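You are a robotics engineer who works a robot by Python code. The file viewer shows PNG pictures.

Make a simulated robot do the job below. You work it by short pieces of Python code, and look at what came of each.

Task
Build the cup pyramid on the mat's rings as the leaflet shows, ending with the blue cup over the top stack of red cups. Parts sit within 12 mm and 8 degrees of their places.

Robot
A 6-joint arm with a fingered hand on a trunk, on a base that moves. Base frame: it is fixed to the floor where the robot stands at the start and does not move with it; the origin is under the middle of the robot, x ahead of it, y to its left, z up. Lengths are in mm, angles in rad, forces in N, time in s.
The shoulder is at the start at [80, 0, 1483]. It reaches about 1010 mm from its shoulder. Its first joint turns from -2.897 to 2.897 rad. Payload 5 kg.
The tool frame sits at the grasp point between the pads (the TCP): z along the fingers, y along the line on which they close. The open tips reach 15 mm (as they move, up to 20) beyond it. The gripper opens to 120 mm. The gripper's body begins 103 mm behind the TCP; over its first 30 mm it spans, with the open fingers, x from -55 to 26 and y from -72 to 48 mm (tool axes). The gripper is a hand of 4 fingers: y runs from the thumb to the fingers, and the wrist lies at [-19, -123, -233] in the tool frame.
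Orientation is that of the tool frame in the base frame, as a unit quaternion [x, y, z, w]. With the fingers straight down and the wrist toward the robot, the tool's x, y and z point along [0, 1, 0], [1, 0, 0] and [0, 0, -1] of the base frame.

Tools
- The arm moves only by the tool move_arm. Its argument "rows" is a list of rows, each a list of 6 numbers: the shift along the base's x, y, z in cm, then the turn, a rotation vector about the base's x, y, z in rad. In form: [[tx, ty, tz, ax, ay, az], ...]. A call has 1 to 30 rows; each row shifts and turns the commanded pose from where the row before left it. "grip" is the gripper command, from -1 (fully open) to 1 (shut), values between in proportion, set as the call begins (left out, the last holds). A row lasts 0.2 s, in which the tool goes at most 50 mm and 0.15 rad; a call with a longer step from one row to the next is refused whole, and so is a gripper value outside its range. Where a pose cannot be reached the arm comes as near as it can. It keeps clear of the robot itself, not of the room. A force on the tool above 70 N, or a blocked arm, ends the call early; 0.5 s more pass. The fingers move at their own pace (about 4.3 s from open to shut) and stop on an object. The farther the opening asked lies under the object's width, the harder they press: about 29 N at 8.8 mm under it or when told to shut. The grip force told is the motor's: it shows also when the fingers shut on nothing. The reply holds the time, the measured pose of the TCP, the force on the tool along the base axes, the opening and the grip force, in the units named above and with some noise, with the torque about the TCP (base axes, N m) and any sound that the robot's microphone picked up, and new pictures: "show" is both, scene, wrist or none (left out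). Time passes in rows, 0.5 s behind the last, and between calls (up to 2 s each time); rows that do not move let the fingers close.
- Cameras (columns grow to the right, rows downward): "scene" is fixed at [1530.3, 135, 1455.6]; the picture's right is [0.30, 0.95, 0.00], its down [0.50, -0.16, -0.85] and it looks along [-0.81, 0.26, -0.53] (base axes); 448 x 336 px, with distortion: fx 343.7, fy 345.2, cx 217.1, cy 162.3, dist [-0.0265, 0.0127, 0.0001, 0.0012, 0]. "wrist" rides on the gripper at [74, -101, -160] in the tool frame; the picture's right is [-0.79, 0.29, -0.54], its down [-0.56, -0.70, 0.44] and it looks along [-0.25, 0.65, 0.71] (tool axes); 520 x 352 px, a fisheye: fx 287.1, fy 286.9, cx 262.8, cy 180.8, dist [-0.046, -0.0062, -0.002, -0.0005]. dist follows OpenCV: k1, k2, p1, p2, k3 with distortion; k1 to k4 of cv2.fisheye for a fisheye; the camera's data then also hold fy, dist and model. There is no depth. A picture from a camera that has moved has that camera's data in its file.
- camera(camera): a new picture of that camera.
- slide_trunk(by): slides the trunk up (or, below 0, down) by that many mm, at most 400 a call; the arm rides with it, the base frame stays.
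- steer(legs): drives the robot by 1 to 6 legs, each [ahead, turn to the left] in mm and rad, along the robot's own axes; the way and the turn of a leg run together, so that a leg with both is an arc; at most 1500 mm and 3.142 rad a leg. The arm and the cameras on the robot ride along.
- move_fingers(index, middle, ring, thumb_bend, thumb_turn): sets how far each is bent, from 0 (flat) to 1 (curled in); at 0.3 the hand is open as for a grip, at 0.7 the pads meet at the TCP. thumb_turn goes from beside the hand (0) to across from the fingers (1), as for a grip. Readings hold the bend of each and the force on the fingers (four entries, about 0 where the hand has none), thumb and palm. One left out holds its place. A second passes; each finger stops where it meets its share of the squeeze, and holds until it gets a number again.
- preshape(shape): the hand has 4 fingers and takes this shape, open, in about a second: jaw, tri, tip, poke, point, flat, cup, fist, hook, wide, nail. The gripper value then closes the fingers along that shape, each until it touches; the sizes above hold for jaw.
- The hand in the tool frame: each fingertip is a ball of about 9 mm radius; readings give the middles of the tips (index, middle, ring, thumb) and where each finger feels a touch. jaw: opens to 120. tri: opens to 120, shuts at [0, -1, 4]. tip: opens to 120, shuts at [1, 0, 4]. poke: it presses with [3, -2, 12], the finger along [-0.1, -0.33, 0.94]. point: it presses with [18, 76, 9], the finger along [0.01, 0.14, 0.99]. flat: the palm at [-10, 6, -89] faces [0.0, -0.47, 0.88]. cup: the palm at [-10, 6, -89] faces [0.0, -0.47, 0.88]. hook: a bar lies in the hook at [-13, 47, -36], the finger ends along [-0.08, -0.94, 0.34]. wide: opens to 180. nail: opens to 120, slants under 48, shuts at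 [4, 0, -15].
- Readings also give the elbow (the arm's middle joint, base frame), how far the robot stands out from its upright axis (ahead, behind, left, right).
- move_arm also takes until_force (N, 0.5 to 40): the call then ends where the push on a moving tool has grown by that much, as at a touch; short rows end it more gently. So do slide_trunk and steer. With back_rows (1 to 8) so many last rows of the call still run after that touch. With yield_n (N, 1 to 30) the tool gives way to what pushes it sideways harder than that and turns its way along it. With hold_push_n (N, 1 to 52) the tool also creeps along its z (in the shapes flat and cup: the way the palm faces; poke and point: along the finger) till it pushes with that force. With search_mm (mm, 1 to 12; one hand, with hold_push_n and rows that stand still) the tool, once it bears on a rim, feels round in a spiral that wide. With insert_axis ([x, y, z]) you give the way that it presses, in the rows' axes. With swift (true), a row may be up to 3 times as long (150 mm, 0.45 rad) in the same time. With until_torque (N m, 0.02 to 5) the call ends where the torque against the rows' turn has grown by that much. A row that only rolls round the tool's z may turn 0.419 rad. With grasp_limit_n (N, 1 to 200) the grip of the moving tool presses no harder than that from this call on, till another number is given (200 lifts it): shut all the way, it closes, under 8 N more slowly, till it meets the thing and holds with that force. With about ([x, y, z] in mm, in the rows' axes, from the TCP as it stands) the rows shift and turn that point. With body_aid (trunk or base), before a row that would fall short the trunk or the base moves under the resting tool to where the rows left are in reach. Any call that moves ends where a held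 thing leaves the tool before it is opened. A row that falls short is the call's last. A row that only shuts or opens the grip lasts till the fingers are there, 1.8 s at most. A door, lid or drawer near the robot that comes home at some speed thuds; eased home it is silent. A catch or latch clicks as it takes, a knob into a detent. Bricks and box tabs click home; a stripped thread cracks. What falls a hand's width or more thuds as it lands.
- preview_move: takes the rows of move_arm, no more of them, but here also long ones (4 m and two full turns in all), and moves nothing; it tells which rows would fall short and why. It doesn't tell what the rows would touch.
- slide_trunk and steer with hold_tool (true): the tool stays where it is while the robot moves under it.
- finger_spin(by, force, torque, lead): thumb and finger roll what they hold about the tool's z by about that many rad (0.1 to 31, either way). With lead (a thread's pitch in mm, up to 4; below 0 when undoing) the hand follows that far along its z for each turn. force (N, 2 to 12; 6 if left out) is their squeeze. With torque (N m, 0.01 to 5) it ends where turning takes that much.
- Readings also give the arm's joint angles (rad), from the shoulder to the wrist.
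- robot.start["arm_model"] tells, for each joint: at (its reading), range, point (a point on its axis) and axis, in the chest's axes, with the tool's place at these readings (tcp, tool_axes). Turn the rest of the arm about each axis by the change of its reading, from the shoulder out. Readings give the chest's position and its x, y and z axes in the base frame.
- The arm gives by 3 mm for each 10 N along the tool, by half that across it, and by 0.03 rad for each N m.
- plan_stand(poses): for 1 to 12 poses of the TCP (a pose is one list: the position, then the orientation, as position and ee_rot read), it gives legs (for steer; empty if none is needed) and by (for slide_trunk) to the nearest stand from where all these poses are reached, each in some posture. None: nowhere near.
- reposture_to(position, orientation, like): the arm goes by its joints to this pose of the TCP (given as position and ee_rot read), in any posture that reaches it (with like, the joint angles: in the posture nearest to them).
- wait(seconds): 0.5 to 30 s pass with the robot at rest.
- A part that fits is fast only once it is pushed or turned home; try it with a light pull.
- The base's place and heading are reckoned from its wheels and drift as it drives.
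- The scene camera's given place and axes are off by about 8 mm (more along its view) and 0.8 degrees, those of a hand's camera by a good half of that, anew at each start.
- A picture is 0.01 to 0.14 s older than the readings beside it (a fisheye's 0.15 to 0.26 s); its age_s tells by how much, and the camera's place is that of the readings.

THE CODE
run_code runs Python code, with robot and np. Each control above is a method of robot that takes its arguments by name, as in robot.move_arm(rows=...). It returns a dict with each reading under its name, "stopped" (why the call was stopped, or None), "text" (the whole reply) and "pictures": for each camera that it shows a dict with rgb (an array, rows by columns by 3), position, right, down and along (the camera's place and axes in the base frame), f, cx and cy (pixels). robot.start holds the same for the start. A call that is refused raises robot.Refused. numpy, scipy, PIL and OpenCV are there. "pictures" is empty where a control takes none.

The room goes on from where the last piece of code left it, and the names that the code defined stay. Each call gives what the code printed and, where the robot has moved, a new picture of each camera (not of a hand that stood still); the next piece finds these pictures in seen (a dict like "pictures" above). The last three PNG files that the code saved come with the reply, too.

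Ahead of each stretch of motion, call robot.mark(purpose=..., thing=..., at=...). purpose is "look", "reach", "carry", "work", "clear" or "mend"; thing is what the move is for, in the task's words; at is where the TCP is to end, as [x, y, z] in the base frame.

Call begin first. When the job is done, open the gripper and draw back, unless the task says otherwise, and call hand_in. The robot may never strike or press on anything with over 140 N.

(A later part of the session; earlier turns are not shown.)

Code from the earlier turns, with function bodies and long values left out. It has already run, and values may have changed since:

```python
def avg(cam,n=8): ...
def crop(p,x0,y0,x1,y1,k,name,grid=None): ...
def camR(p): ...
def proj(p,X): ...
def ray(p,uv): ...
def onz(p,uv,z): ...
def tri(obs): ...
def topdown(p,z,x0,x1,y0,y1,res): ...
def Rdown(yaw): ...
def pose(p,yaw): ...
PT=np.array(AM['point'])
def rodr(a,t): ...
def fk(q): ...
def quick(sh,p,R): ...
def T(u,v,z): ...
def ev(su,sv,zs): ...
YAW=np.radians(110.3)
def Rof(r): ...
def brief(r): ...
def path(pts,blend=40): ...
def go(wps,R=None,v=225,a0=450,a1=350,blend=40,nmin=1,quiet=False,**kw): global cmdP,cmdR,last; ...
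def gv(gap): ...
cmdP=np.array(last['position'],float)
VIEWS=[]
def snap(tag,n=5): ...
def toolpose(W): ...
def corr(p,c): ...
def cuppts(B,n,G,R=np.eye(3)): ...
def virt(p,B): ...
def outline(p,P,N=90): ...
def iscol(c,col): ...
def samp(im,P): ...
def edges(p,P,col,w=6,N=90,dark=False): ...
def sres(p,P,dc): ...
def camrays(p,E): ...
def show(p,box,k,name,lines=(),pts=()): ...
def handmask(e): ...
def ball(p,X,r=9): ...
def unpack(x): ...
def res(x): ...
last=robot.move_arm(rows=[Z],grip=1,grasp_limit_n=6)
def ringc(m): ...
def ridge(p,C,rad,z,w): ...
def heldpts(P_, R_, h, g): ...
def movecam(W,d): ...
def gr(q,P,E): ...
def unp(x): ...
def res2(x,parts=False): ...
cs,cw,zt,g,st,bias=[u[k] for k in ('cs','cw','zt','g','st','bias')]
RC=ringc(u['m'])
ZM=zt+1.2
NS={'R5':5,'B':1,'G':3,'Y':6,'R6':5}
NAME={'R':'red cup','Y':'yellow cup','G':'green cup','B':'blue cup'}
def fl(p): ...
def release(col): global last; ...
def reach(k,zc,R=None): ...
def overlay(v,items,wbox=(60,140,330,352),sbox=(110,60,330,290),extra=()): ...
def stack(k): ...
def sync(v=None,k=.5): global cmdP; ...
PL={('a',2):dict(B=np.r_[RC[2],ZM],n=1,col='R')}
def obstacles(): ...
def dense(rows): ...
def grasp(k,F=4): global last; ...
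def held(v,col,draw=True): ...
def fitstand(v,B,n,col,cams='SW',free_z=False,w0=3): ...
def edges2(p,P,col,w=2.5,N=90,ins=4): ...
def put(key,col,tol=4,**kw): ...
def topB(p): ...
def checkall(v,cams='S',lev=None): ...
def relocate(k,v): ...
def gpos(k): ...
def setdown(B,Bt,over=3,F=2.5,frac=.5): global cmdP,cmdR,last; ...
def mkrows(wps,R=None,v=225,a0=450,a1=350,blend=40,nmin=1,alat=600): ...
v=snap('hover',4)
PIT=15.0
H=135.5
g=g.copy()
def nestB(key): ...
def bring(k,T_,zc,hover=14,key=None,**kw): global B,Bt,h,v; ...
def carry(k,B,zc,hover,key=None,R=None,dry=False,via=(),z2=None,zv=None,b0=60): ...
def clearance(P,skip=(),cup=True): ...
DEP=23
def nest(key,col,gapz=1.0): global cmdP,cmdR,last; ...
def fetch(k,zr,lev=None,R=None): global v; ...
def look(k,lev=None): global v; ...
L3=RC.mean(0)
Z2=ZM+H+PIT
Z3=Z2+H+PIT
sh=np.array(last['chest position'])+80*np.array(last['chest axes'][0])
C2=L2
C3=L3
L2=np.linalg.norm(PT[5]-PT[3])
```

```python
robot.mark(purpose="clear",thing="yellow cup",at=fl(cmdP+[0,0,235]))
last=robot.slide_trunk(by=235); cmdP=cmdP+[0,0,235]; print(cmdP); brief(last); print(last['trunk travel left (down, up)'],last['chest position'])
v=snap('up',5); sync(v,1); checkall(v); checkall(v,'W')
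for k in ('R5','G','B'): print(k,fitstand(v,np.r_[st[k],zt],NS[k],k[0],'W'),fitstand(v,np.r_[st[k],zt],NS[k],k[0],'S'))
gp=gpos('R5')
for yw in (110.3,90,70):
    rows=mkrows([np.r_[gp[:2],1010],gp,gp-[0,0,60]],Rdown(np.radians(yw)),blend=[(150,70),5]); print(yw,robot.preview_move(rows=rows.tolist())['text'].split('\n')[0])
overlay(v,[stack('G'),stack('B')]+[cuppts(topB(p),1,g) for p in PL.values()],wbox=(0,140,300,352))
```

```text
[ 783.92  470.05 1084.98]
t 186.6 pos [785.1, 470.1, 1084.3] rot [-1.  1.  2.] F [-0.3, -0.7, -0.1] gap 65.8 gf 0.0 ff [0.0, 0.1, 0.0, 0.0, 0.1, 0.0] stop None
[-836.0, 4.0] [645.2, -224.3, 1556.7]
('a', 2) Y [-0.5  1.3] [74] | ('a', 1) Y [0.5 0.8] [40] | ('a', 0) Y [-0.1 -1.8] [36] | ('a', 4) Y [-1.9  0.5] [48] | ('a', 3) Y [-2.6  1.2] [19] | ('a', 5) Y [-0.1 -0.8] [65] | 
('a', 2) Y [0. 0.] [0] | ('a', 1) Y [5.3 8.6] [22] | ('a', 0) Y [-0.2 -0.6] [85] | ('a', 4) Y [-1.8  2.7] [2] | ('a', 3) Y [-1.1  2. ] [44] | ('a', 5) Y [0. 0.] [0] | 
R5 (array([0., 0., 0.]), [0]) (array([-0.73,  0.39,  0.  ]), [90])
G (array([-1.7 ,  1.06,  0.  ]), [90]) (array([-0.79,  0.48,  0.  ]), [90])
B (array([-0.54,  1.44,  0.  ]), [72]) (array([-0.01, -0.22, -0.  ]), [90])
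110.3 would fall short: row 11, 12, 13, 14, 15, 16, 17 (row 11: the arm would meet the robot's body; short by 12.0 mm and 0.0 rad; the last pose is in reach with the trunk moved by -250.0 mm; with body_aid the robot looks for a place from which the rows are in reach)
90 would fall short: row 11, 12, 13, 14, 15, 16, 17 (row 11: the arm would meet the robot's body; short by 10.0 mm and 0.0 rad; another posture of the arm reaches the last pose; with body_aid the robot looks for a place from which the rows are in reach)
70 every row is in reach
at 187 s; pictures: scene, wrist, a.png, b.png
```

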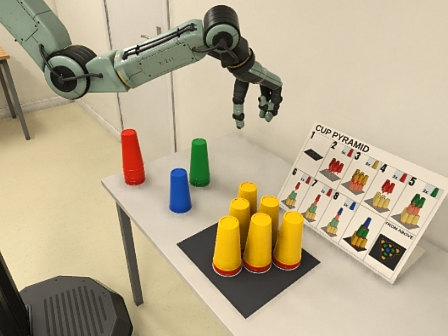

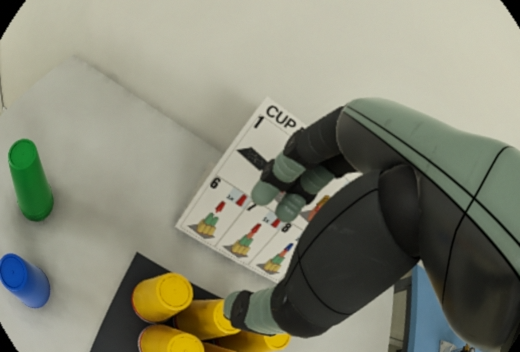

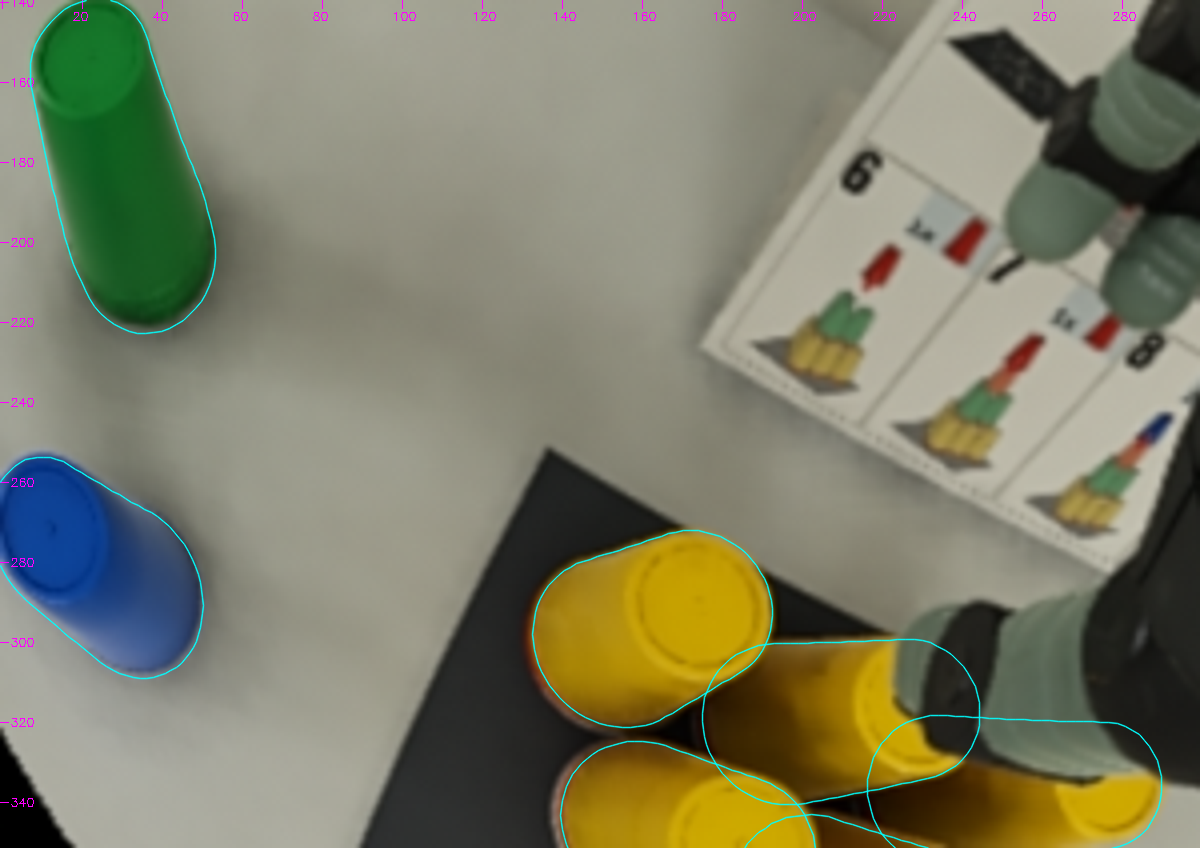

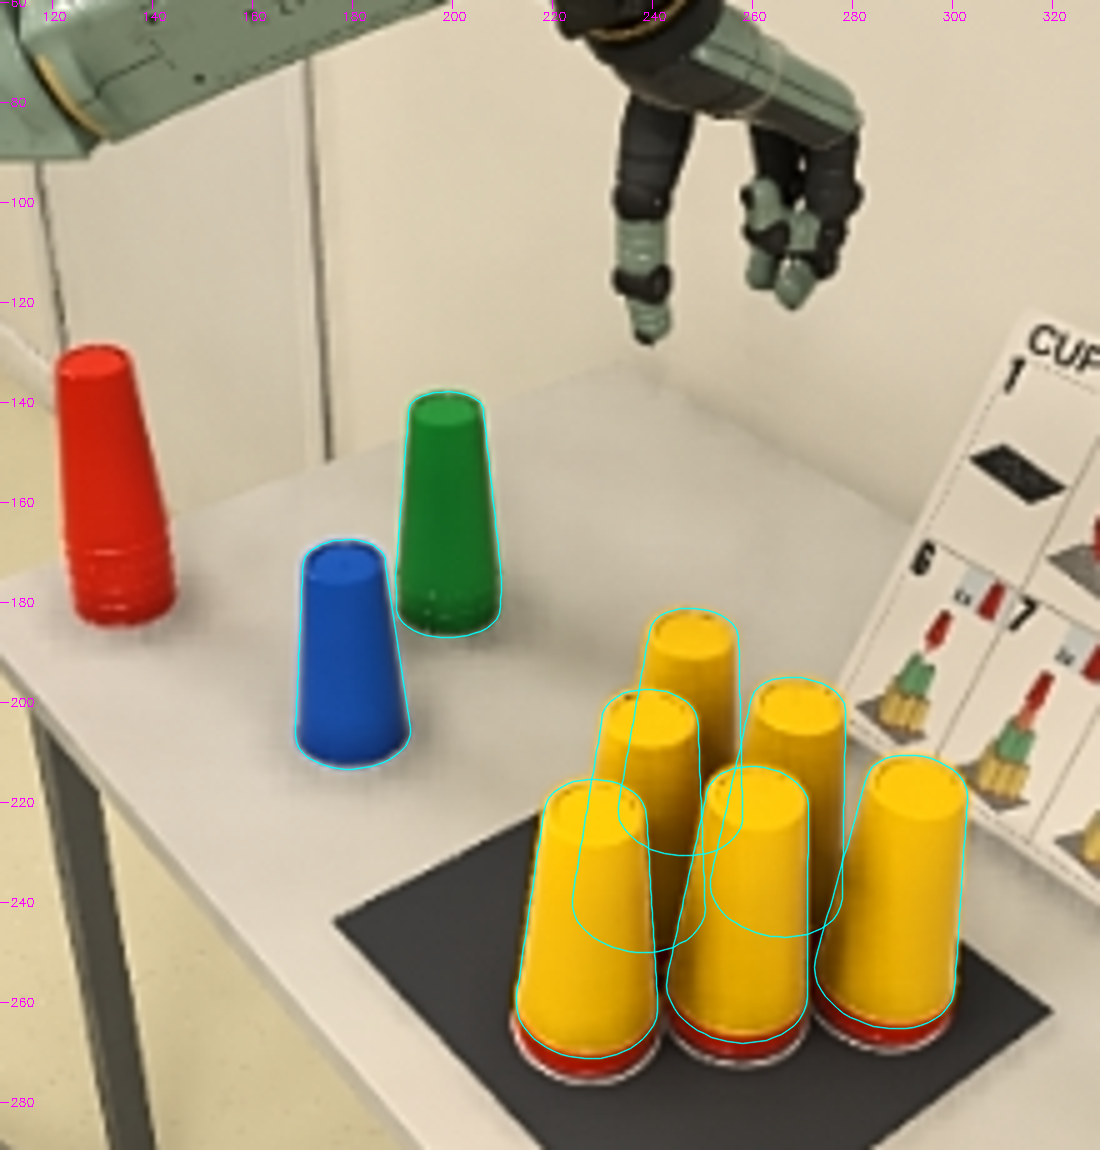

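```python
RK={k:Rdown(YAW) for k in NS}; RK['R5']=Rdown(np.radians(67))
def gpos(k): return np.r_[st[k],zt+H+PIT*(NS[k]-1)-DEP-1]+RK[k]@[0,2,0]
st['G']=st['G']+[-1,.6]; st['B']=st['B']+[-.2,.6]; st['R5']=st['R5']+[-.7,.4]
for k,d in {2:(-.5,1.2),1:(.3,.6),0:(-.1,-1),4:(-1.8,.8),3:(-1.4,1.4),5:(0,-.5)}.items(): PL[('a',k)]['B'][:2]+=d
gp=gpos('R5'); robot.mark(purpose="reach",thing="red cup",at=fl(gp))
wp=[np.r_[gp[:2],1020],gp+[0,0,52]]
pv=robot.preview_move(rows=mkrows(wp,RK['R5'],blend=[(170,70)]).tolist())['text']; print(pv); assert pv.startswith('every')
go(wp,RK['R5'],blend=[(170,70)],v=230,a1=250)
v=snap('aboveR5',5); sync(v,.8)
print(fitstand(v,np.r_[st['R5'],zt],5,'R','W'),fitstand(v,np.r_[st['R5'],zt],5,'R','SW',free_z=True),fitstand(v,np.r_[st['R5'],zt],5,'R','W',free_z=True),last['joint angles'])
P_,R_=toolpose(v['W']); tp=np.array(last['fingertips'])@R_.T+P_
q=corr(v['W'],cw); show(q,(110,160,330,352),5,'a.png',[outline(q,stack('R5'))[0]]+[ball(q,t) for t in tp])
q=corr(v['S'],cs); show(q,(90,80,170,195),9,'b.png',[outline(q,stack('R5'))[0]]+[ball(q,t) for t in tp]);
```

```text
every row is in reach
fingertips at the last pose, as now bent (base frame): [[444.0, 206.0, 939.0], [466.0, 195.0, 939.0], [466.0, 142.0, 1010.0], [422.0, 123.0, 940.0]]
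cmd [439.45 162.6  943.  ] t 190.1 pos [440.5, 162.3, 943.8] rot [ 4. -1. -1.] F [0.4, 0.4, 0.2] gap 65.8 gf 0.1 ff [0.0, 0.0, 0.0, 0.0, 0.1, 0.2] stop None
    joints allow a turn about the tool's z of: [0.698, -0.175]
(array([-1.66,  0.03,  0.  ]), [75]) (array([-1.56,  0.06, -0.15]), [90, 75]) (array([-1.79, -0.07,  0.27]), [75]) [-0.67, -0.222, 0.0, 1.979, -0.614, -1.543, 1.218]
at 190 s; pictures: scene, wrist, a.png, b.png
```

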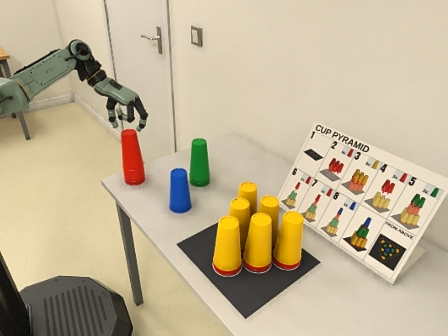

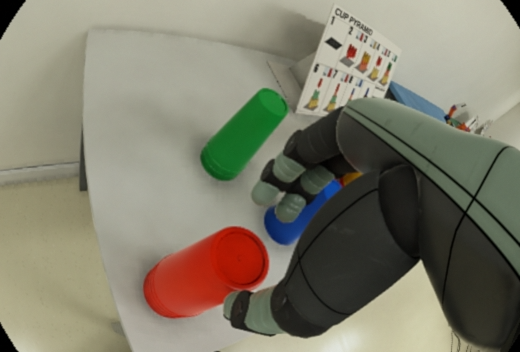

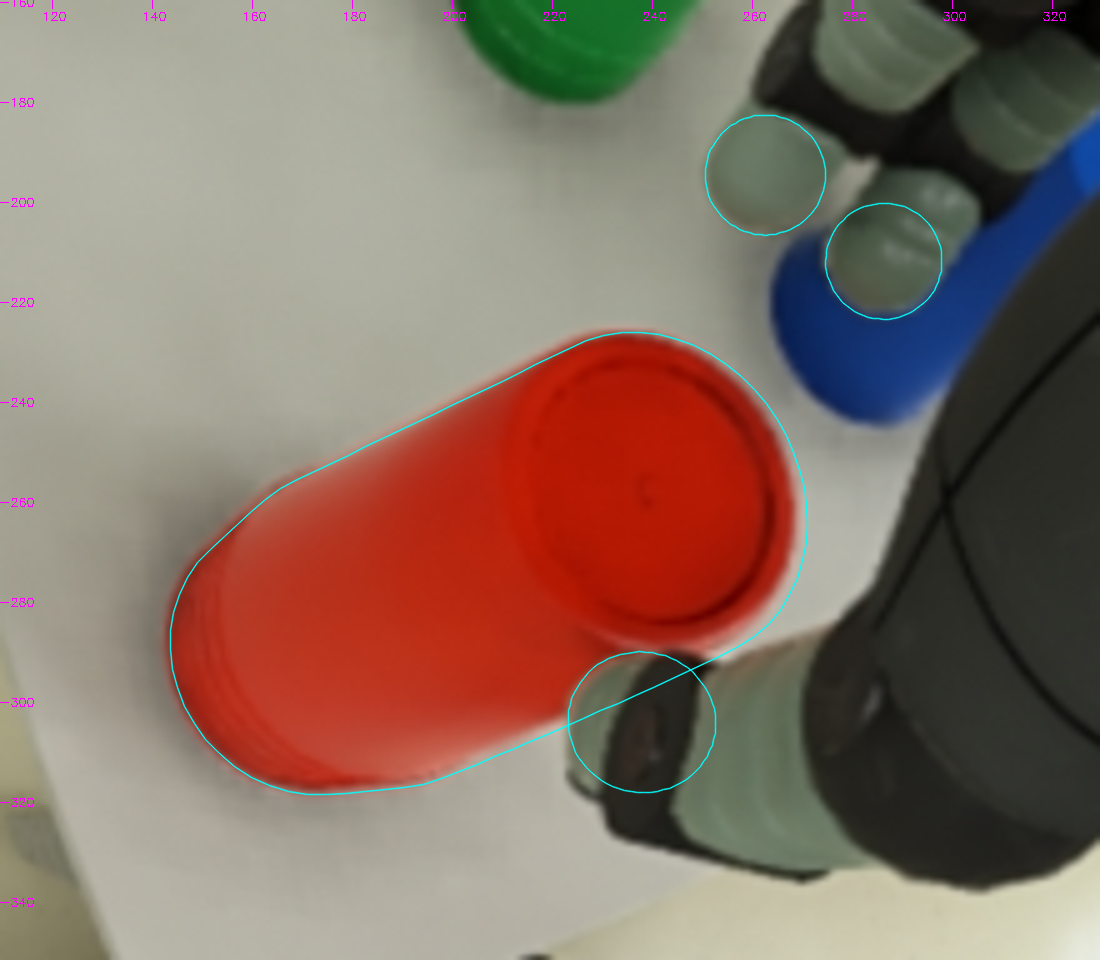

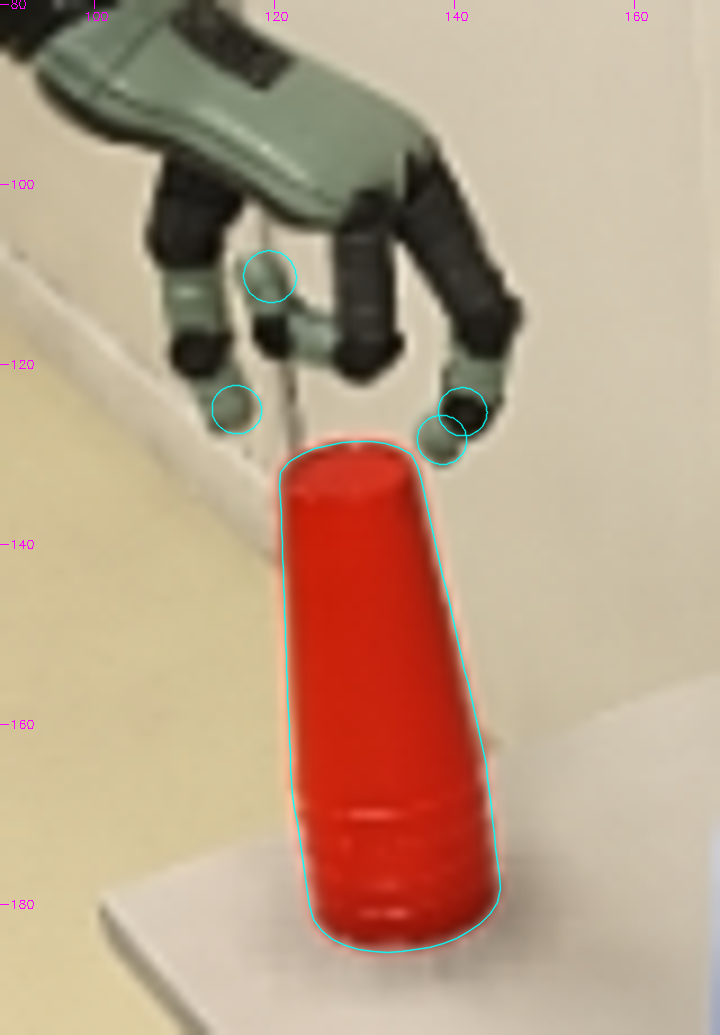

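```python
st['R5']=st['R5']+[-1.6,0]; gp=gpos('R5')
go([gp+[0,0,36],gp],blend=8,v=120,a1=250); look('R5',lev='x')
C2=[np.mean([PL[('a',i)]['B'][:2] for i in t],0)*.5+c*.5 for t,c in zip([(3,4,5),(1,2,4),(0,1,3)],C2)]; print(C2)
bring('R5',np.r_[C2[0],Z2],1062,hover=12,R=Rdown(YAW),z2=1075,zv=1020)
```

```text
cmd [437.85 162.6  891.  ] t 191.1 pos [437.7, 163.3, 891.5] rot [ 4. -3. -1.] F [0.5, -0.5, 0.1] gap 65.8 gf 0.1 ff [0.1, 0.0, 0.0, 0.1, 0.0, 0.0] stop None
    joints allow a turn about the tool's z of: [1.047, -0.349]
stack R5 5 [ 0.88 -0.38 -1.83] [77, 59] [-0.12  0.07  0.16]

[array([896.52, 412.73]), array([908.57, 494.69]), array([832.09, 463.48])]
21 {'R5': 10.0, ('a', 1): 31.6, ('a', 4): 8.0, ('a', 3): 8.0, ('a', 5): 8.0} every row is in reach
grip t 192.6 gap 49.3 [2.1, 2.1, 0.0, 0.0, 3.7, 0.1] [[10.2, 32.1, 4.8], [-12.4, 33.3, 4.8], [-33.2, -7.8, -71.0], [-0.1, -36.4, 3.7]] None
hover t 197.5 [895.3, 414.3, 1000.1] gap 49.5 [1.6, 2.1, 0.0, 0.0, 3.5, 0.0]
held [ -2.42  -1.18 111.63   0.53   9.4 ] B [895.61 413.25 887.36] 76 79 med 0.34
off [-0.91  0.51 16.15] elbow [756.5, 30.0, 1210.7] [0.822, 0.464, 0.0, 1.286, 0.534, -1.382, -0.984]
at 197 s; pictures: scene, wrist, a.png
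```

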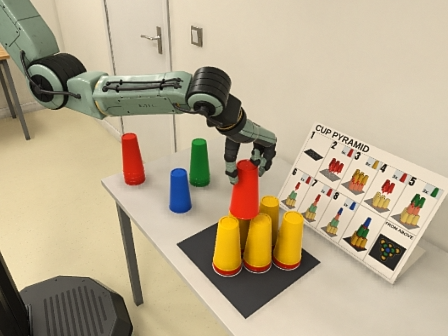

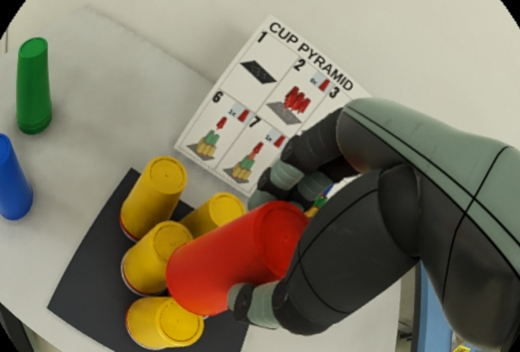

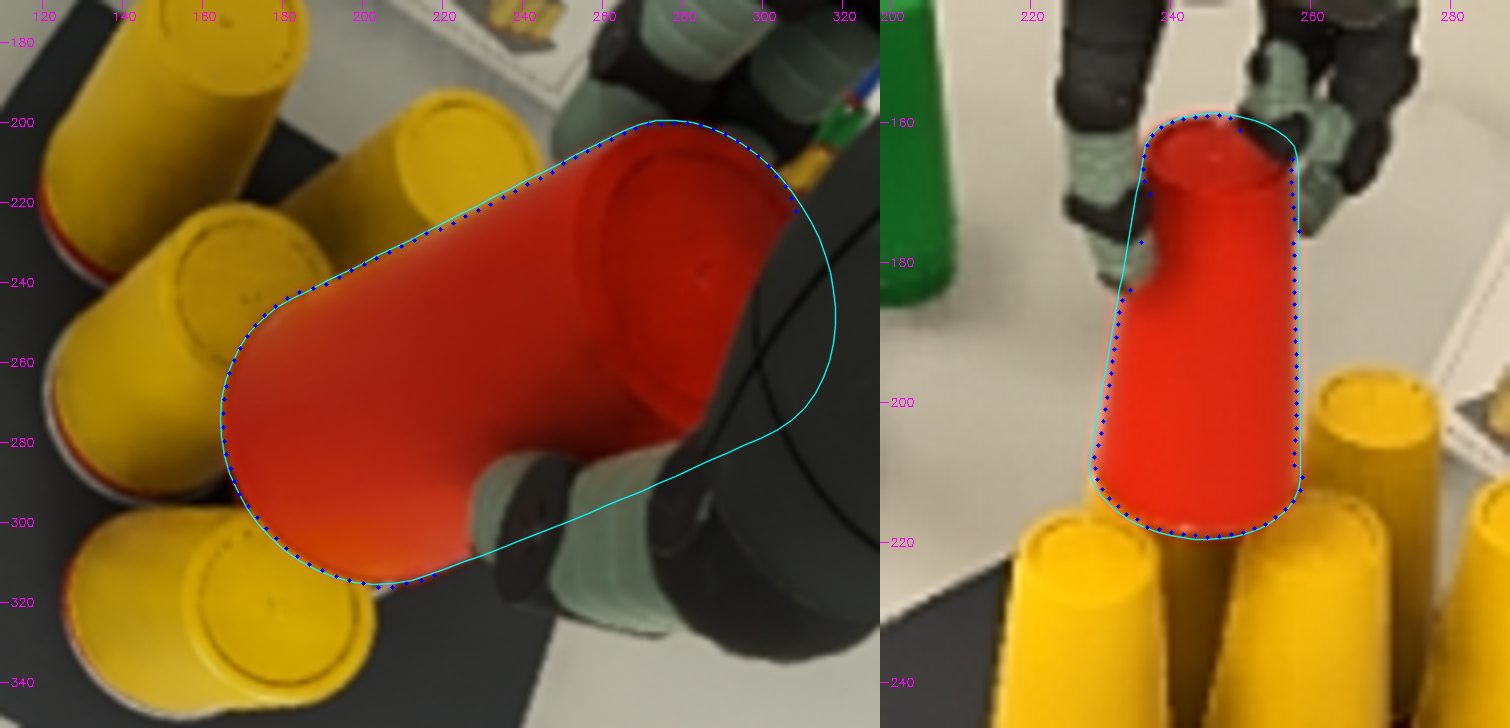

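```python
def reach(k,zc,R=None,via=()):
    gp=gpos(k); robot.mark(purpose="reach",thing=NAME[k[0]],at=fl(gp))
    z0=cmdP[2]+85; z1=max(zc,gp[2]+90)
    wp=[np.r_[cmdP[:2],z0]]+[np.array(a,float) for a in via]+[np.r_[gp[:2],z1],gp]
    kw=dict(blend=[(37,60)]+[90]*len(via)+[(120,z1-gp[2]-50)],v=240,a0=350,a1=250)
    rows=mkrows(wp,R,**kw); pv=robot.preview_move(rows=rows.tolist())['text'].split('\n')[0]
    P=dense(rows); m=(np.linalg.norm(P[:,:2]-P[0,:2],axis=1)>3)&(np.linalg.norm(P[:,:2]-P[-1,:2],axis=1)>3); c=clearance(P[m],skip=('none',),cup=False)
    print(len(rows),pv,c); assert pv.startswith('every') and all(x>8 for x in c.values())
    r=go(wp,R,**kw); assert not r['stopped']
put(('b',0),'R',F=2,over=2.5); fetch('R5',990,R=RK['R5'])
overlay(v,[stack('R5')]+[cuppts(topB(p),1,g) for p in PL.values()],sbox=(190,120,330,290))
```

```text
down t 199.3 [895.1, 413.9, 982.6] rv [ 4.41 -7.05  0.  ] dz -0.6 F [0.6, -0.4, 0.9] touch
open t 201.0 gap 66.0 [0.0, 0.0, 0.1, 0.1, 0.0, 0.0] None []
19 every row is in reach {'R5': 19.8, ('b', 0): 21.1}
cmd [438.47 162.33 876.  ] t 205.5 pos [438.1, 163.3, 875.6] rot [-2. -2.  1.] F [0.3, -0.4, -0.2] gap 65.9 gf 0.0 ff [0.0, 0.0, 0.1, 0.0, 0.0, 0.1] stop None
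    joints allow a turn about the tool's z of: [1.047, -0.349]
stack R5 4 [ 0.02 -0.04  0.49] [75, 59] [-0.32  0.24 -0.15]
('a', 2) Y [-0.   0.1] [74] | ('a', 1) Y [0.3 0.4] [52] | ('a', 0) Y [0. 0.] [0] | ('a', 4) Y [0.1 0. ] [49] | ('a', 3) Y [0. 0.] [0] | ('a', 5) Y [ 0.  -0.2] [77] | ('b', 0) R [ 0.4 -0.6] [90] |
at 205 s; pictures: scene, wrist, a.png, b.png
```

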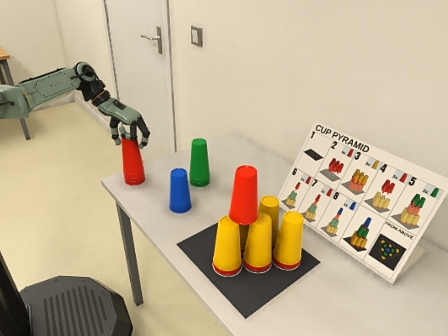

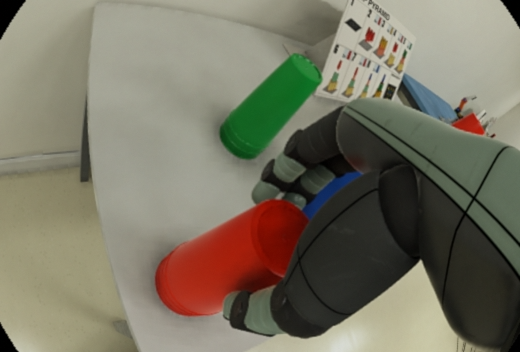

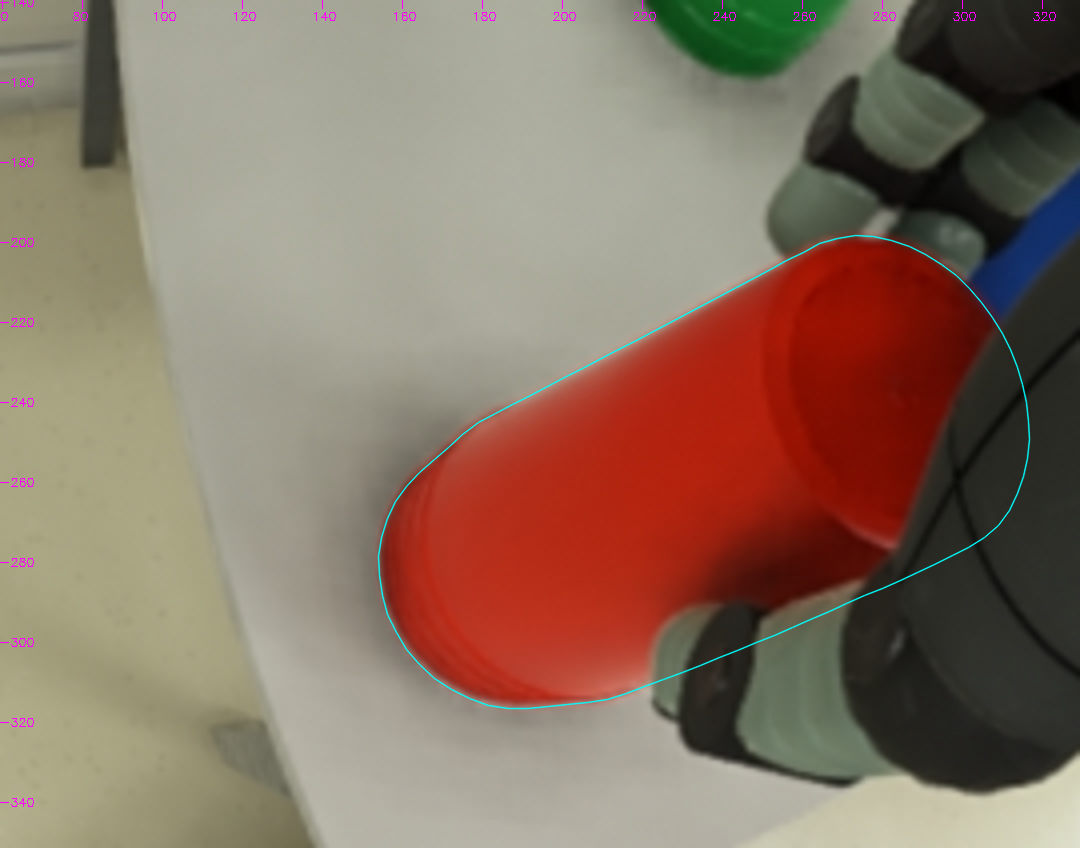

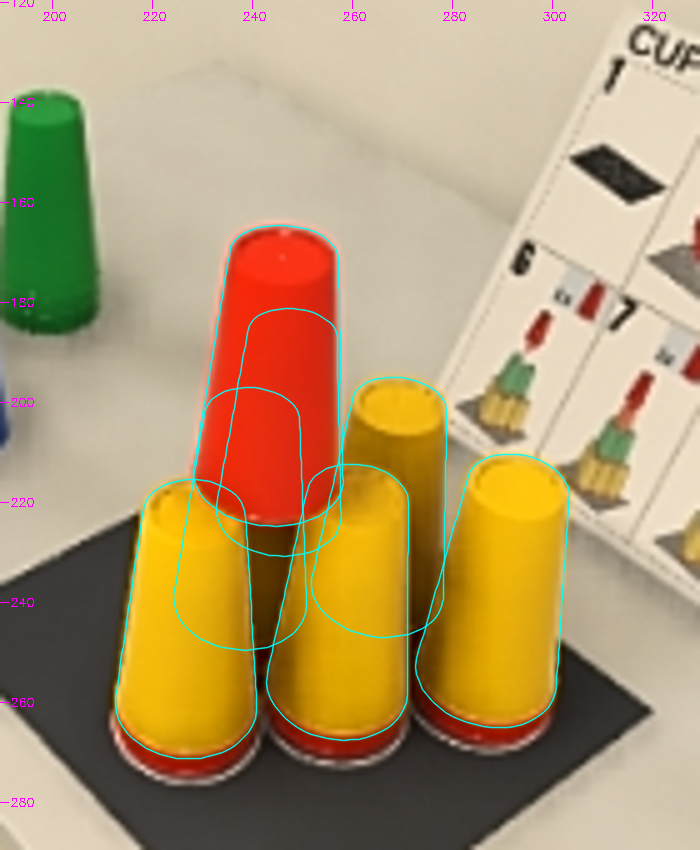

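```python
bring('R5',np.r_[C2[1],Z2],1047,hover=20,R=Rdown(YAW),z2=1170,zv=1115)
```

```text
25 {'R5': 10.0, ('a', 2): 16.0, ('a', 1): 16.0, ('a', 4): 16.0, ('a', 3): 33.5, ('b', 0): 7.8} every row is in reach
grip t 207.0 gap 50.9 [2.0, 2.2, 0.0, 0.0, 3.9, 0.0] [[10.6, 33.4, 3.4], [-12.6, 34.0, 4.2], [-33.1, -8.4, -71.2], [-0.1, -35.7, 3.2]] None
hover t 212.5 [908.4, 497.3, 1007.7] gap 50.9 [2.0, 2.1, 0.1, 0.0, 3.9, 0.1]
held [ -1.34  -0.36 111.4    7.84  21.97] B [907.34 495.29 896.67] 60 82 med 0.34
off [-1.23  0.6  25.47] elbow [787.8, 103.0, 1273.7] [0.763, 0.707, 0.0, 0.883, 0.538, -1.216, -1.014]
at 213 s; pictures: scene, wrist, a.png
```

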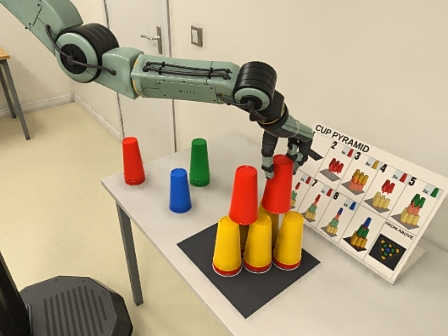

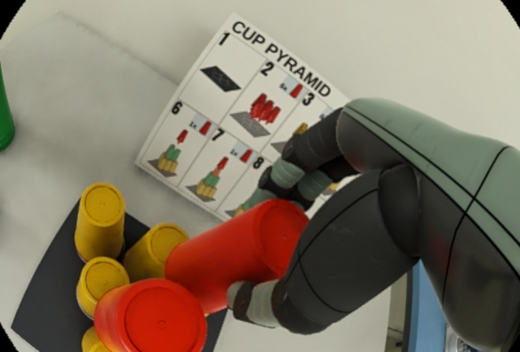

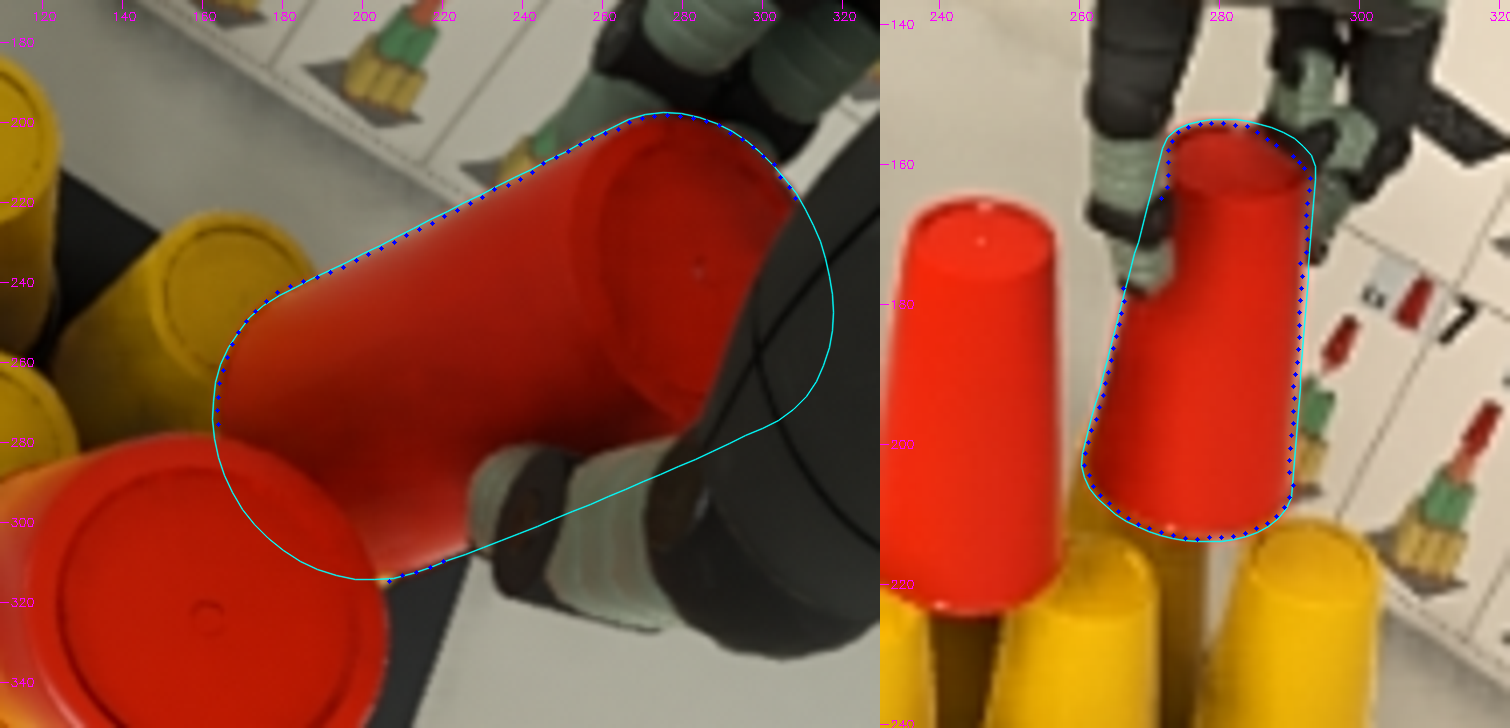

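```python
relocate('R5',v); put(('b',1),'R',F=2,over=2.5); fetch('R5',985,R=RK['R5'])
bring('R5',np.r_[C2[2],Z2],1032,hover=20,R=Rdown(YAW),z2=1135,zv=1060)
```

```text
pre R5 [1.33 0.26 0.  ] [90]
down t 214.7 [907.2, 496.4, 982.9] rv [ 13.81 -16.19   0.  ] dz 0.8 F [-0.8, -0.7, 0.8] touch
open t 216.2 gap 64.9 [0.0, 0.0, 0.1, 0.0, 0.0, 0.0] None []
21 every row is in reach {'R5': 25.7, ('b', 0): 20.2, ('b', 1): 20.2}
cmd [439.41 162.48 861.  ] t 220.8 pos [438.8, 162.8, 859.5] rot [5. 3. 1.] F [0.1, -0.2, 0.9] gap 65.0 gf 0.2 ff [0.0, 0.0, 0.1, 0.1, 0.0, 0.0] stop None
    joints allow a turn about the tool's z of: [1.222, -0.349]
stack R5 3 [ 0.02 -0.28 -1.94] [74, 60] [-0.17  0.07 -0.52]
('a', 2) Y [0.2 0.2] [68] | ('a', 1) Y [  2.9 -11.2] [8] | ('a', 0) Y [0. 0.] [0] | ('a', 4) Y [ 0.3 -0.1] [56] | ('a', 3) Y [0. 0.] [0] | ('a', 5) Y [ 0.1 -0.3] [76] | ('b', 0) R [ 0.4 -0.4] [87] | ('b', 1) R [-1.7 -0.1] [87] | 
22 {'R5': 9.9, ('a', 1): 16.0, ('a', 0): 16.0, ('a', 4): 35.1, ('a', 3): 16.0, ('b', 0): 8.9, ('b', 1): 9.8} every row is in reach
grip t 222.3 gap 51.4 [1.5, 1.8, 0.1, 0.0, 3.3, 0.0] [[12.3, 32.1, 4.1], [-11.4, 33.9, 3.6], [-32.6, -8.2, -71.3], [-0.1, -36.0, 2.9]] None
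hover t 227.2 [830.2, 466.9, 1006.8] gap 49.1 [2.1, 2.0, 0.0, 0.0, 4.0, 0.0]
held [  0.24  -0.74 111.41 -14.32 -11.47] B [830.82 468.   896.63] 76 35 med 0.38
off [-1.27  4.52 25.43] elbow [734.6, 56.0, 1215.7] [0.679, 0.494, 0.0, 1.258, 0.487, -1.312, -0.855]
at 227 s; pictures: scene, wrist, a.png
```

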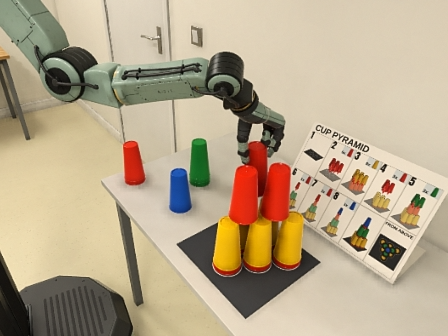

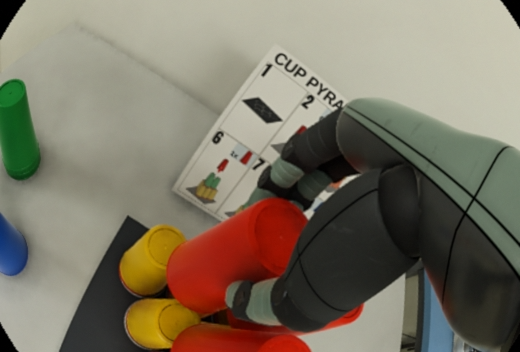

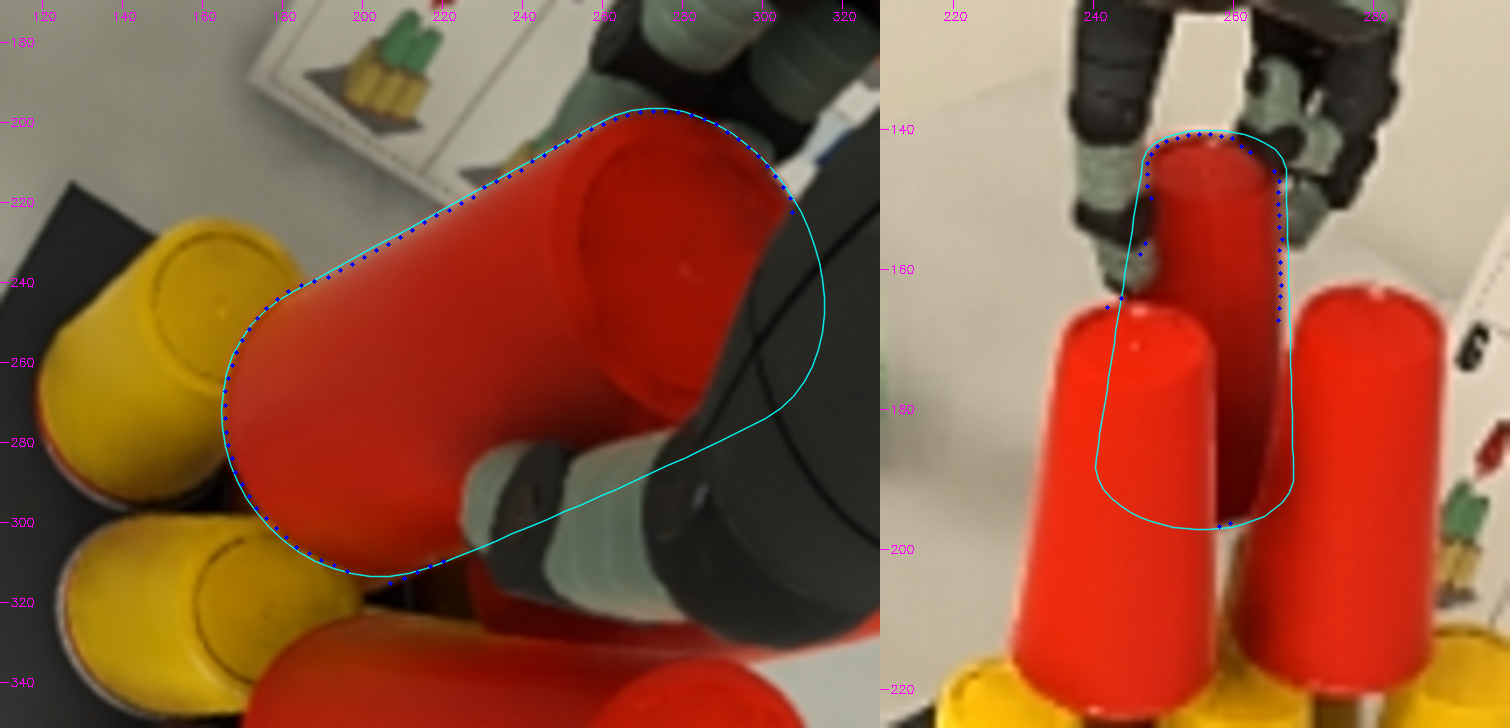

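```python
put(('b',2),'R',F=2,over=2.5); fetch('G',965,lev='b')
def upd(key,v,k=.8):
    p=PL[key]; x,n=fitstand(v,topB(p),1,p['col'],'S')
    if n[0]>25 and np.abs(x).max()<5: p['B']=p['B']+k*np.r_[x[:2],0]
for i in range(3): upd(('b',i),v)
print([PL[('b',i)]['B'][:2]-C2[i] for i in range(3)])
bring('G',nestB(('b',0)),1035,hover=60,key=('b',0),z2=1190,zv=1135,via=[(760,405,1185)])
```

```text
down t 229.3 [832.7, 465.3, 983.5] rv [-16.62   0.31   0.  ] dz 1.6 F [0.2, -0.5, 0.4] touch
open t 230.7 gap 66.2 [0.1, 0.0, 0.0, 0.0, 0.0, 0.0] None []
16 every row is in reach {'G': 19.5, ('b', 0): 19.4, ('b', 1): 19.4, ('b', 2): 17.4}
cmd [509.75 392.33 861.  ] t 234.2 pos [509.6, 392.8, 861.0] rot [-3.  4. -0.] F [-0.3, -0.3, 0.1] gap 65.5 gf 0.2 ff [0.1, 0.0, 0.1, 0.0, 0.1, 0.1] stop None
    joints allow a turn about the tool's z of: [1.92, -1.396]
stack G 3 [ 0.32 -0.19 -1.65] [84, 58] [0.03 0.18 0.18]
('b', 0) R [ 0.6 -0.5] [58] | ('b', 1) R [-1.7 -0. ] [71] | ('b', 2) R [-2.  -1.3] [38] | 
[array([ 0.46, -0.41]), array([-1.37, -0.02]), array([-1.61, -1.  ])]
20 {'G': 9.6, ('b', 0): 10.0, ('b', 1): 12.9, ('b', 2): 13.2} every row is in reach
grip t 235.7 gap 49.6 [1.5, 1.9, 0.0, 0.0, 3.4, 0.1] [[11.3, 32.8, 5.2], [-10.5, 32.8, 4.6], [-33.2, -7.5, -71.5], [0.2, -36.6, 3.7]] None
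hover t 240.1 [896.3, 416.2, 1060.2] gap 49.2 [1.5, 1.9, 0.1, 0.0, 3.3, 0.0]
held [ -0.27  -1.72 112.26 -10.36  20.8 ] B [893.27 414.49 949.73] 72 84 med 0.49
off [-3.71  2.18 63.53] elbow [760.4, 34.9, 1215.7] [0.822, 0.494, 0.0, 1.422, 0.525, -1.525, -0.895]
at 240 s; pictures: scene, wrist, a.png
```

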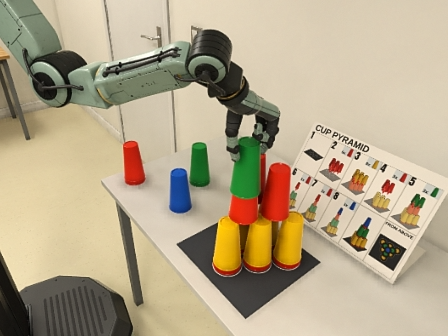

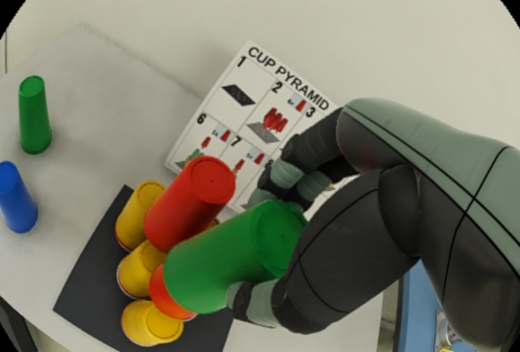

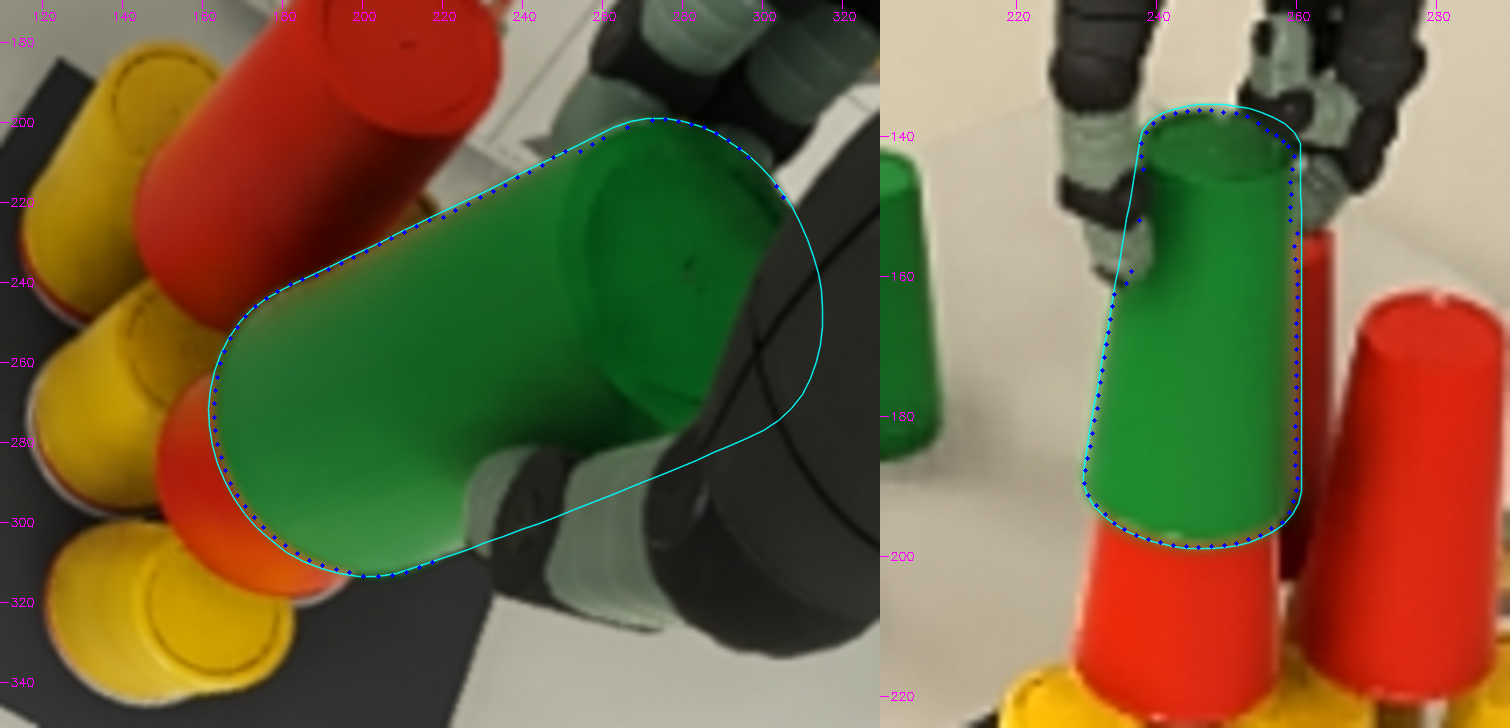

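```python
print('b2 by wrist',fitstand(v,PL[('b',2)]['B'],1,'R','W'))
relocate('G',v); nest(('b',0),'G',2); fetch('G',955,lev='b')
for i in range(2): upd(('b',i),v)
bring('G',nestB(('b',1)),1020,hover=60,key=('b',1),z2=1190,zv=1137,via=[(740,450,1185)])
```

```text
b2 by wrist (array([ 0.43, -0.64, -0.  ]), [74])
pre G [ 0.4   0.16 -0.  ] [90]
nest t 242.2 [-0.07 -0.42 -1.53] F [-0.2, 0.8, -0.1] [1.6, 1.8, 0.0, 0.1, 3.5, 0.1] None
open t 243.5 gap 65.1 [0.1, 0.2, 0.0, 0.1, 0.0, 0.0] None []
17 every row is in reach {'G': 20.2, ('b', 0): 16.7, ('b', 1): 36.9, ('b', 2): 16.4}
cmd [510.26 392.31 846.  ] t 247.3 pos [510.8, 393.1, 845.1] rot [0. 0. 2.] F [0.7, -0.1, -0.1] gap 65.8 gf 0.1 ff [0.0, 0.1, 0.0, 0.0, 0.0, 0.0] stop None
    joints allow a turn about the tool's z of: [1.92, -1.396]
stack G 2 [-1.4  -0.33 -2.93] [85, 58] [-0.1   0.02 -0.34]
('b', 0) G [-1.3 -0.5] [90] | ('b', 1) R [-0.   3.2] [77] | ('b', 2) R [-0.3 -0.2] [37] | 
21 {'G': 8.7, ('b', 0): 15.1, ('b', 1): 10.2, ('b', 2): 14.4} every row is in reach
grip t 248.8 gap 49.9 [1.7, 2.4, 0.0, 0.0, 3.7, 0.0] [[11.3, 33.4, 5.2], [-10.7, 32.8, 5.2], [-33.2, -7.6, -70.3], [-0.3, -36.9, 3.3]] None
hover t 253.5 [906.0, 500.0, 1062.2] gap 48.7 [1.6, 2.3, 0.0, 0.0, 3.6, 0.0]
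held [  0.53  -1.69 113.07  -8.72 -15.16] B [905.84 498.66 950.38] 61 77 med 0.53
off [-1.33  1.47 64.17] elbow [788.0, 100.6, 1273.0] [0.757, 0.705, 0.0, 1.047, 0.515, -1.353, -0.927]
at 254 s; pictures: scene, wrist, a.png
```

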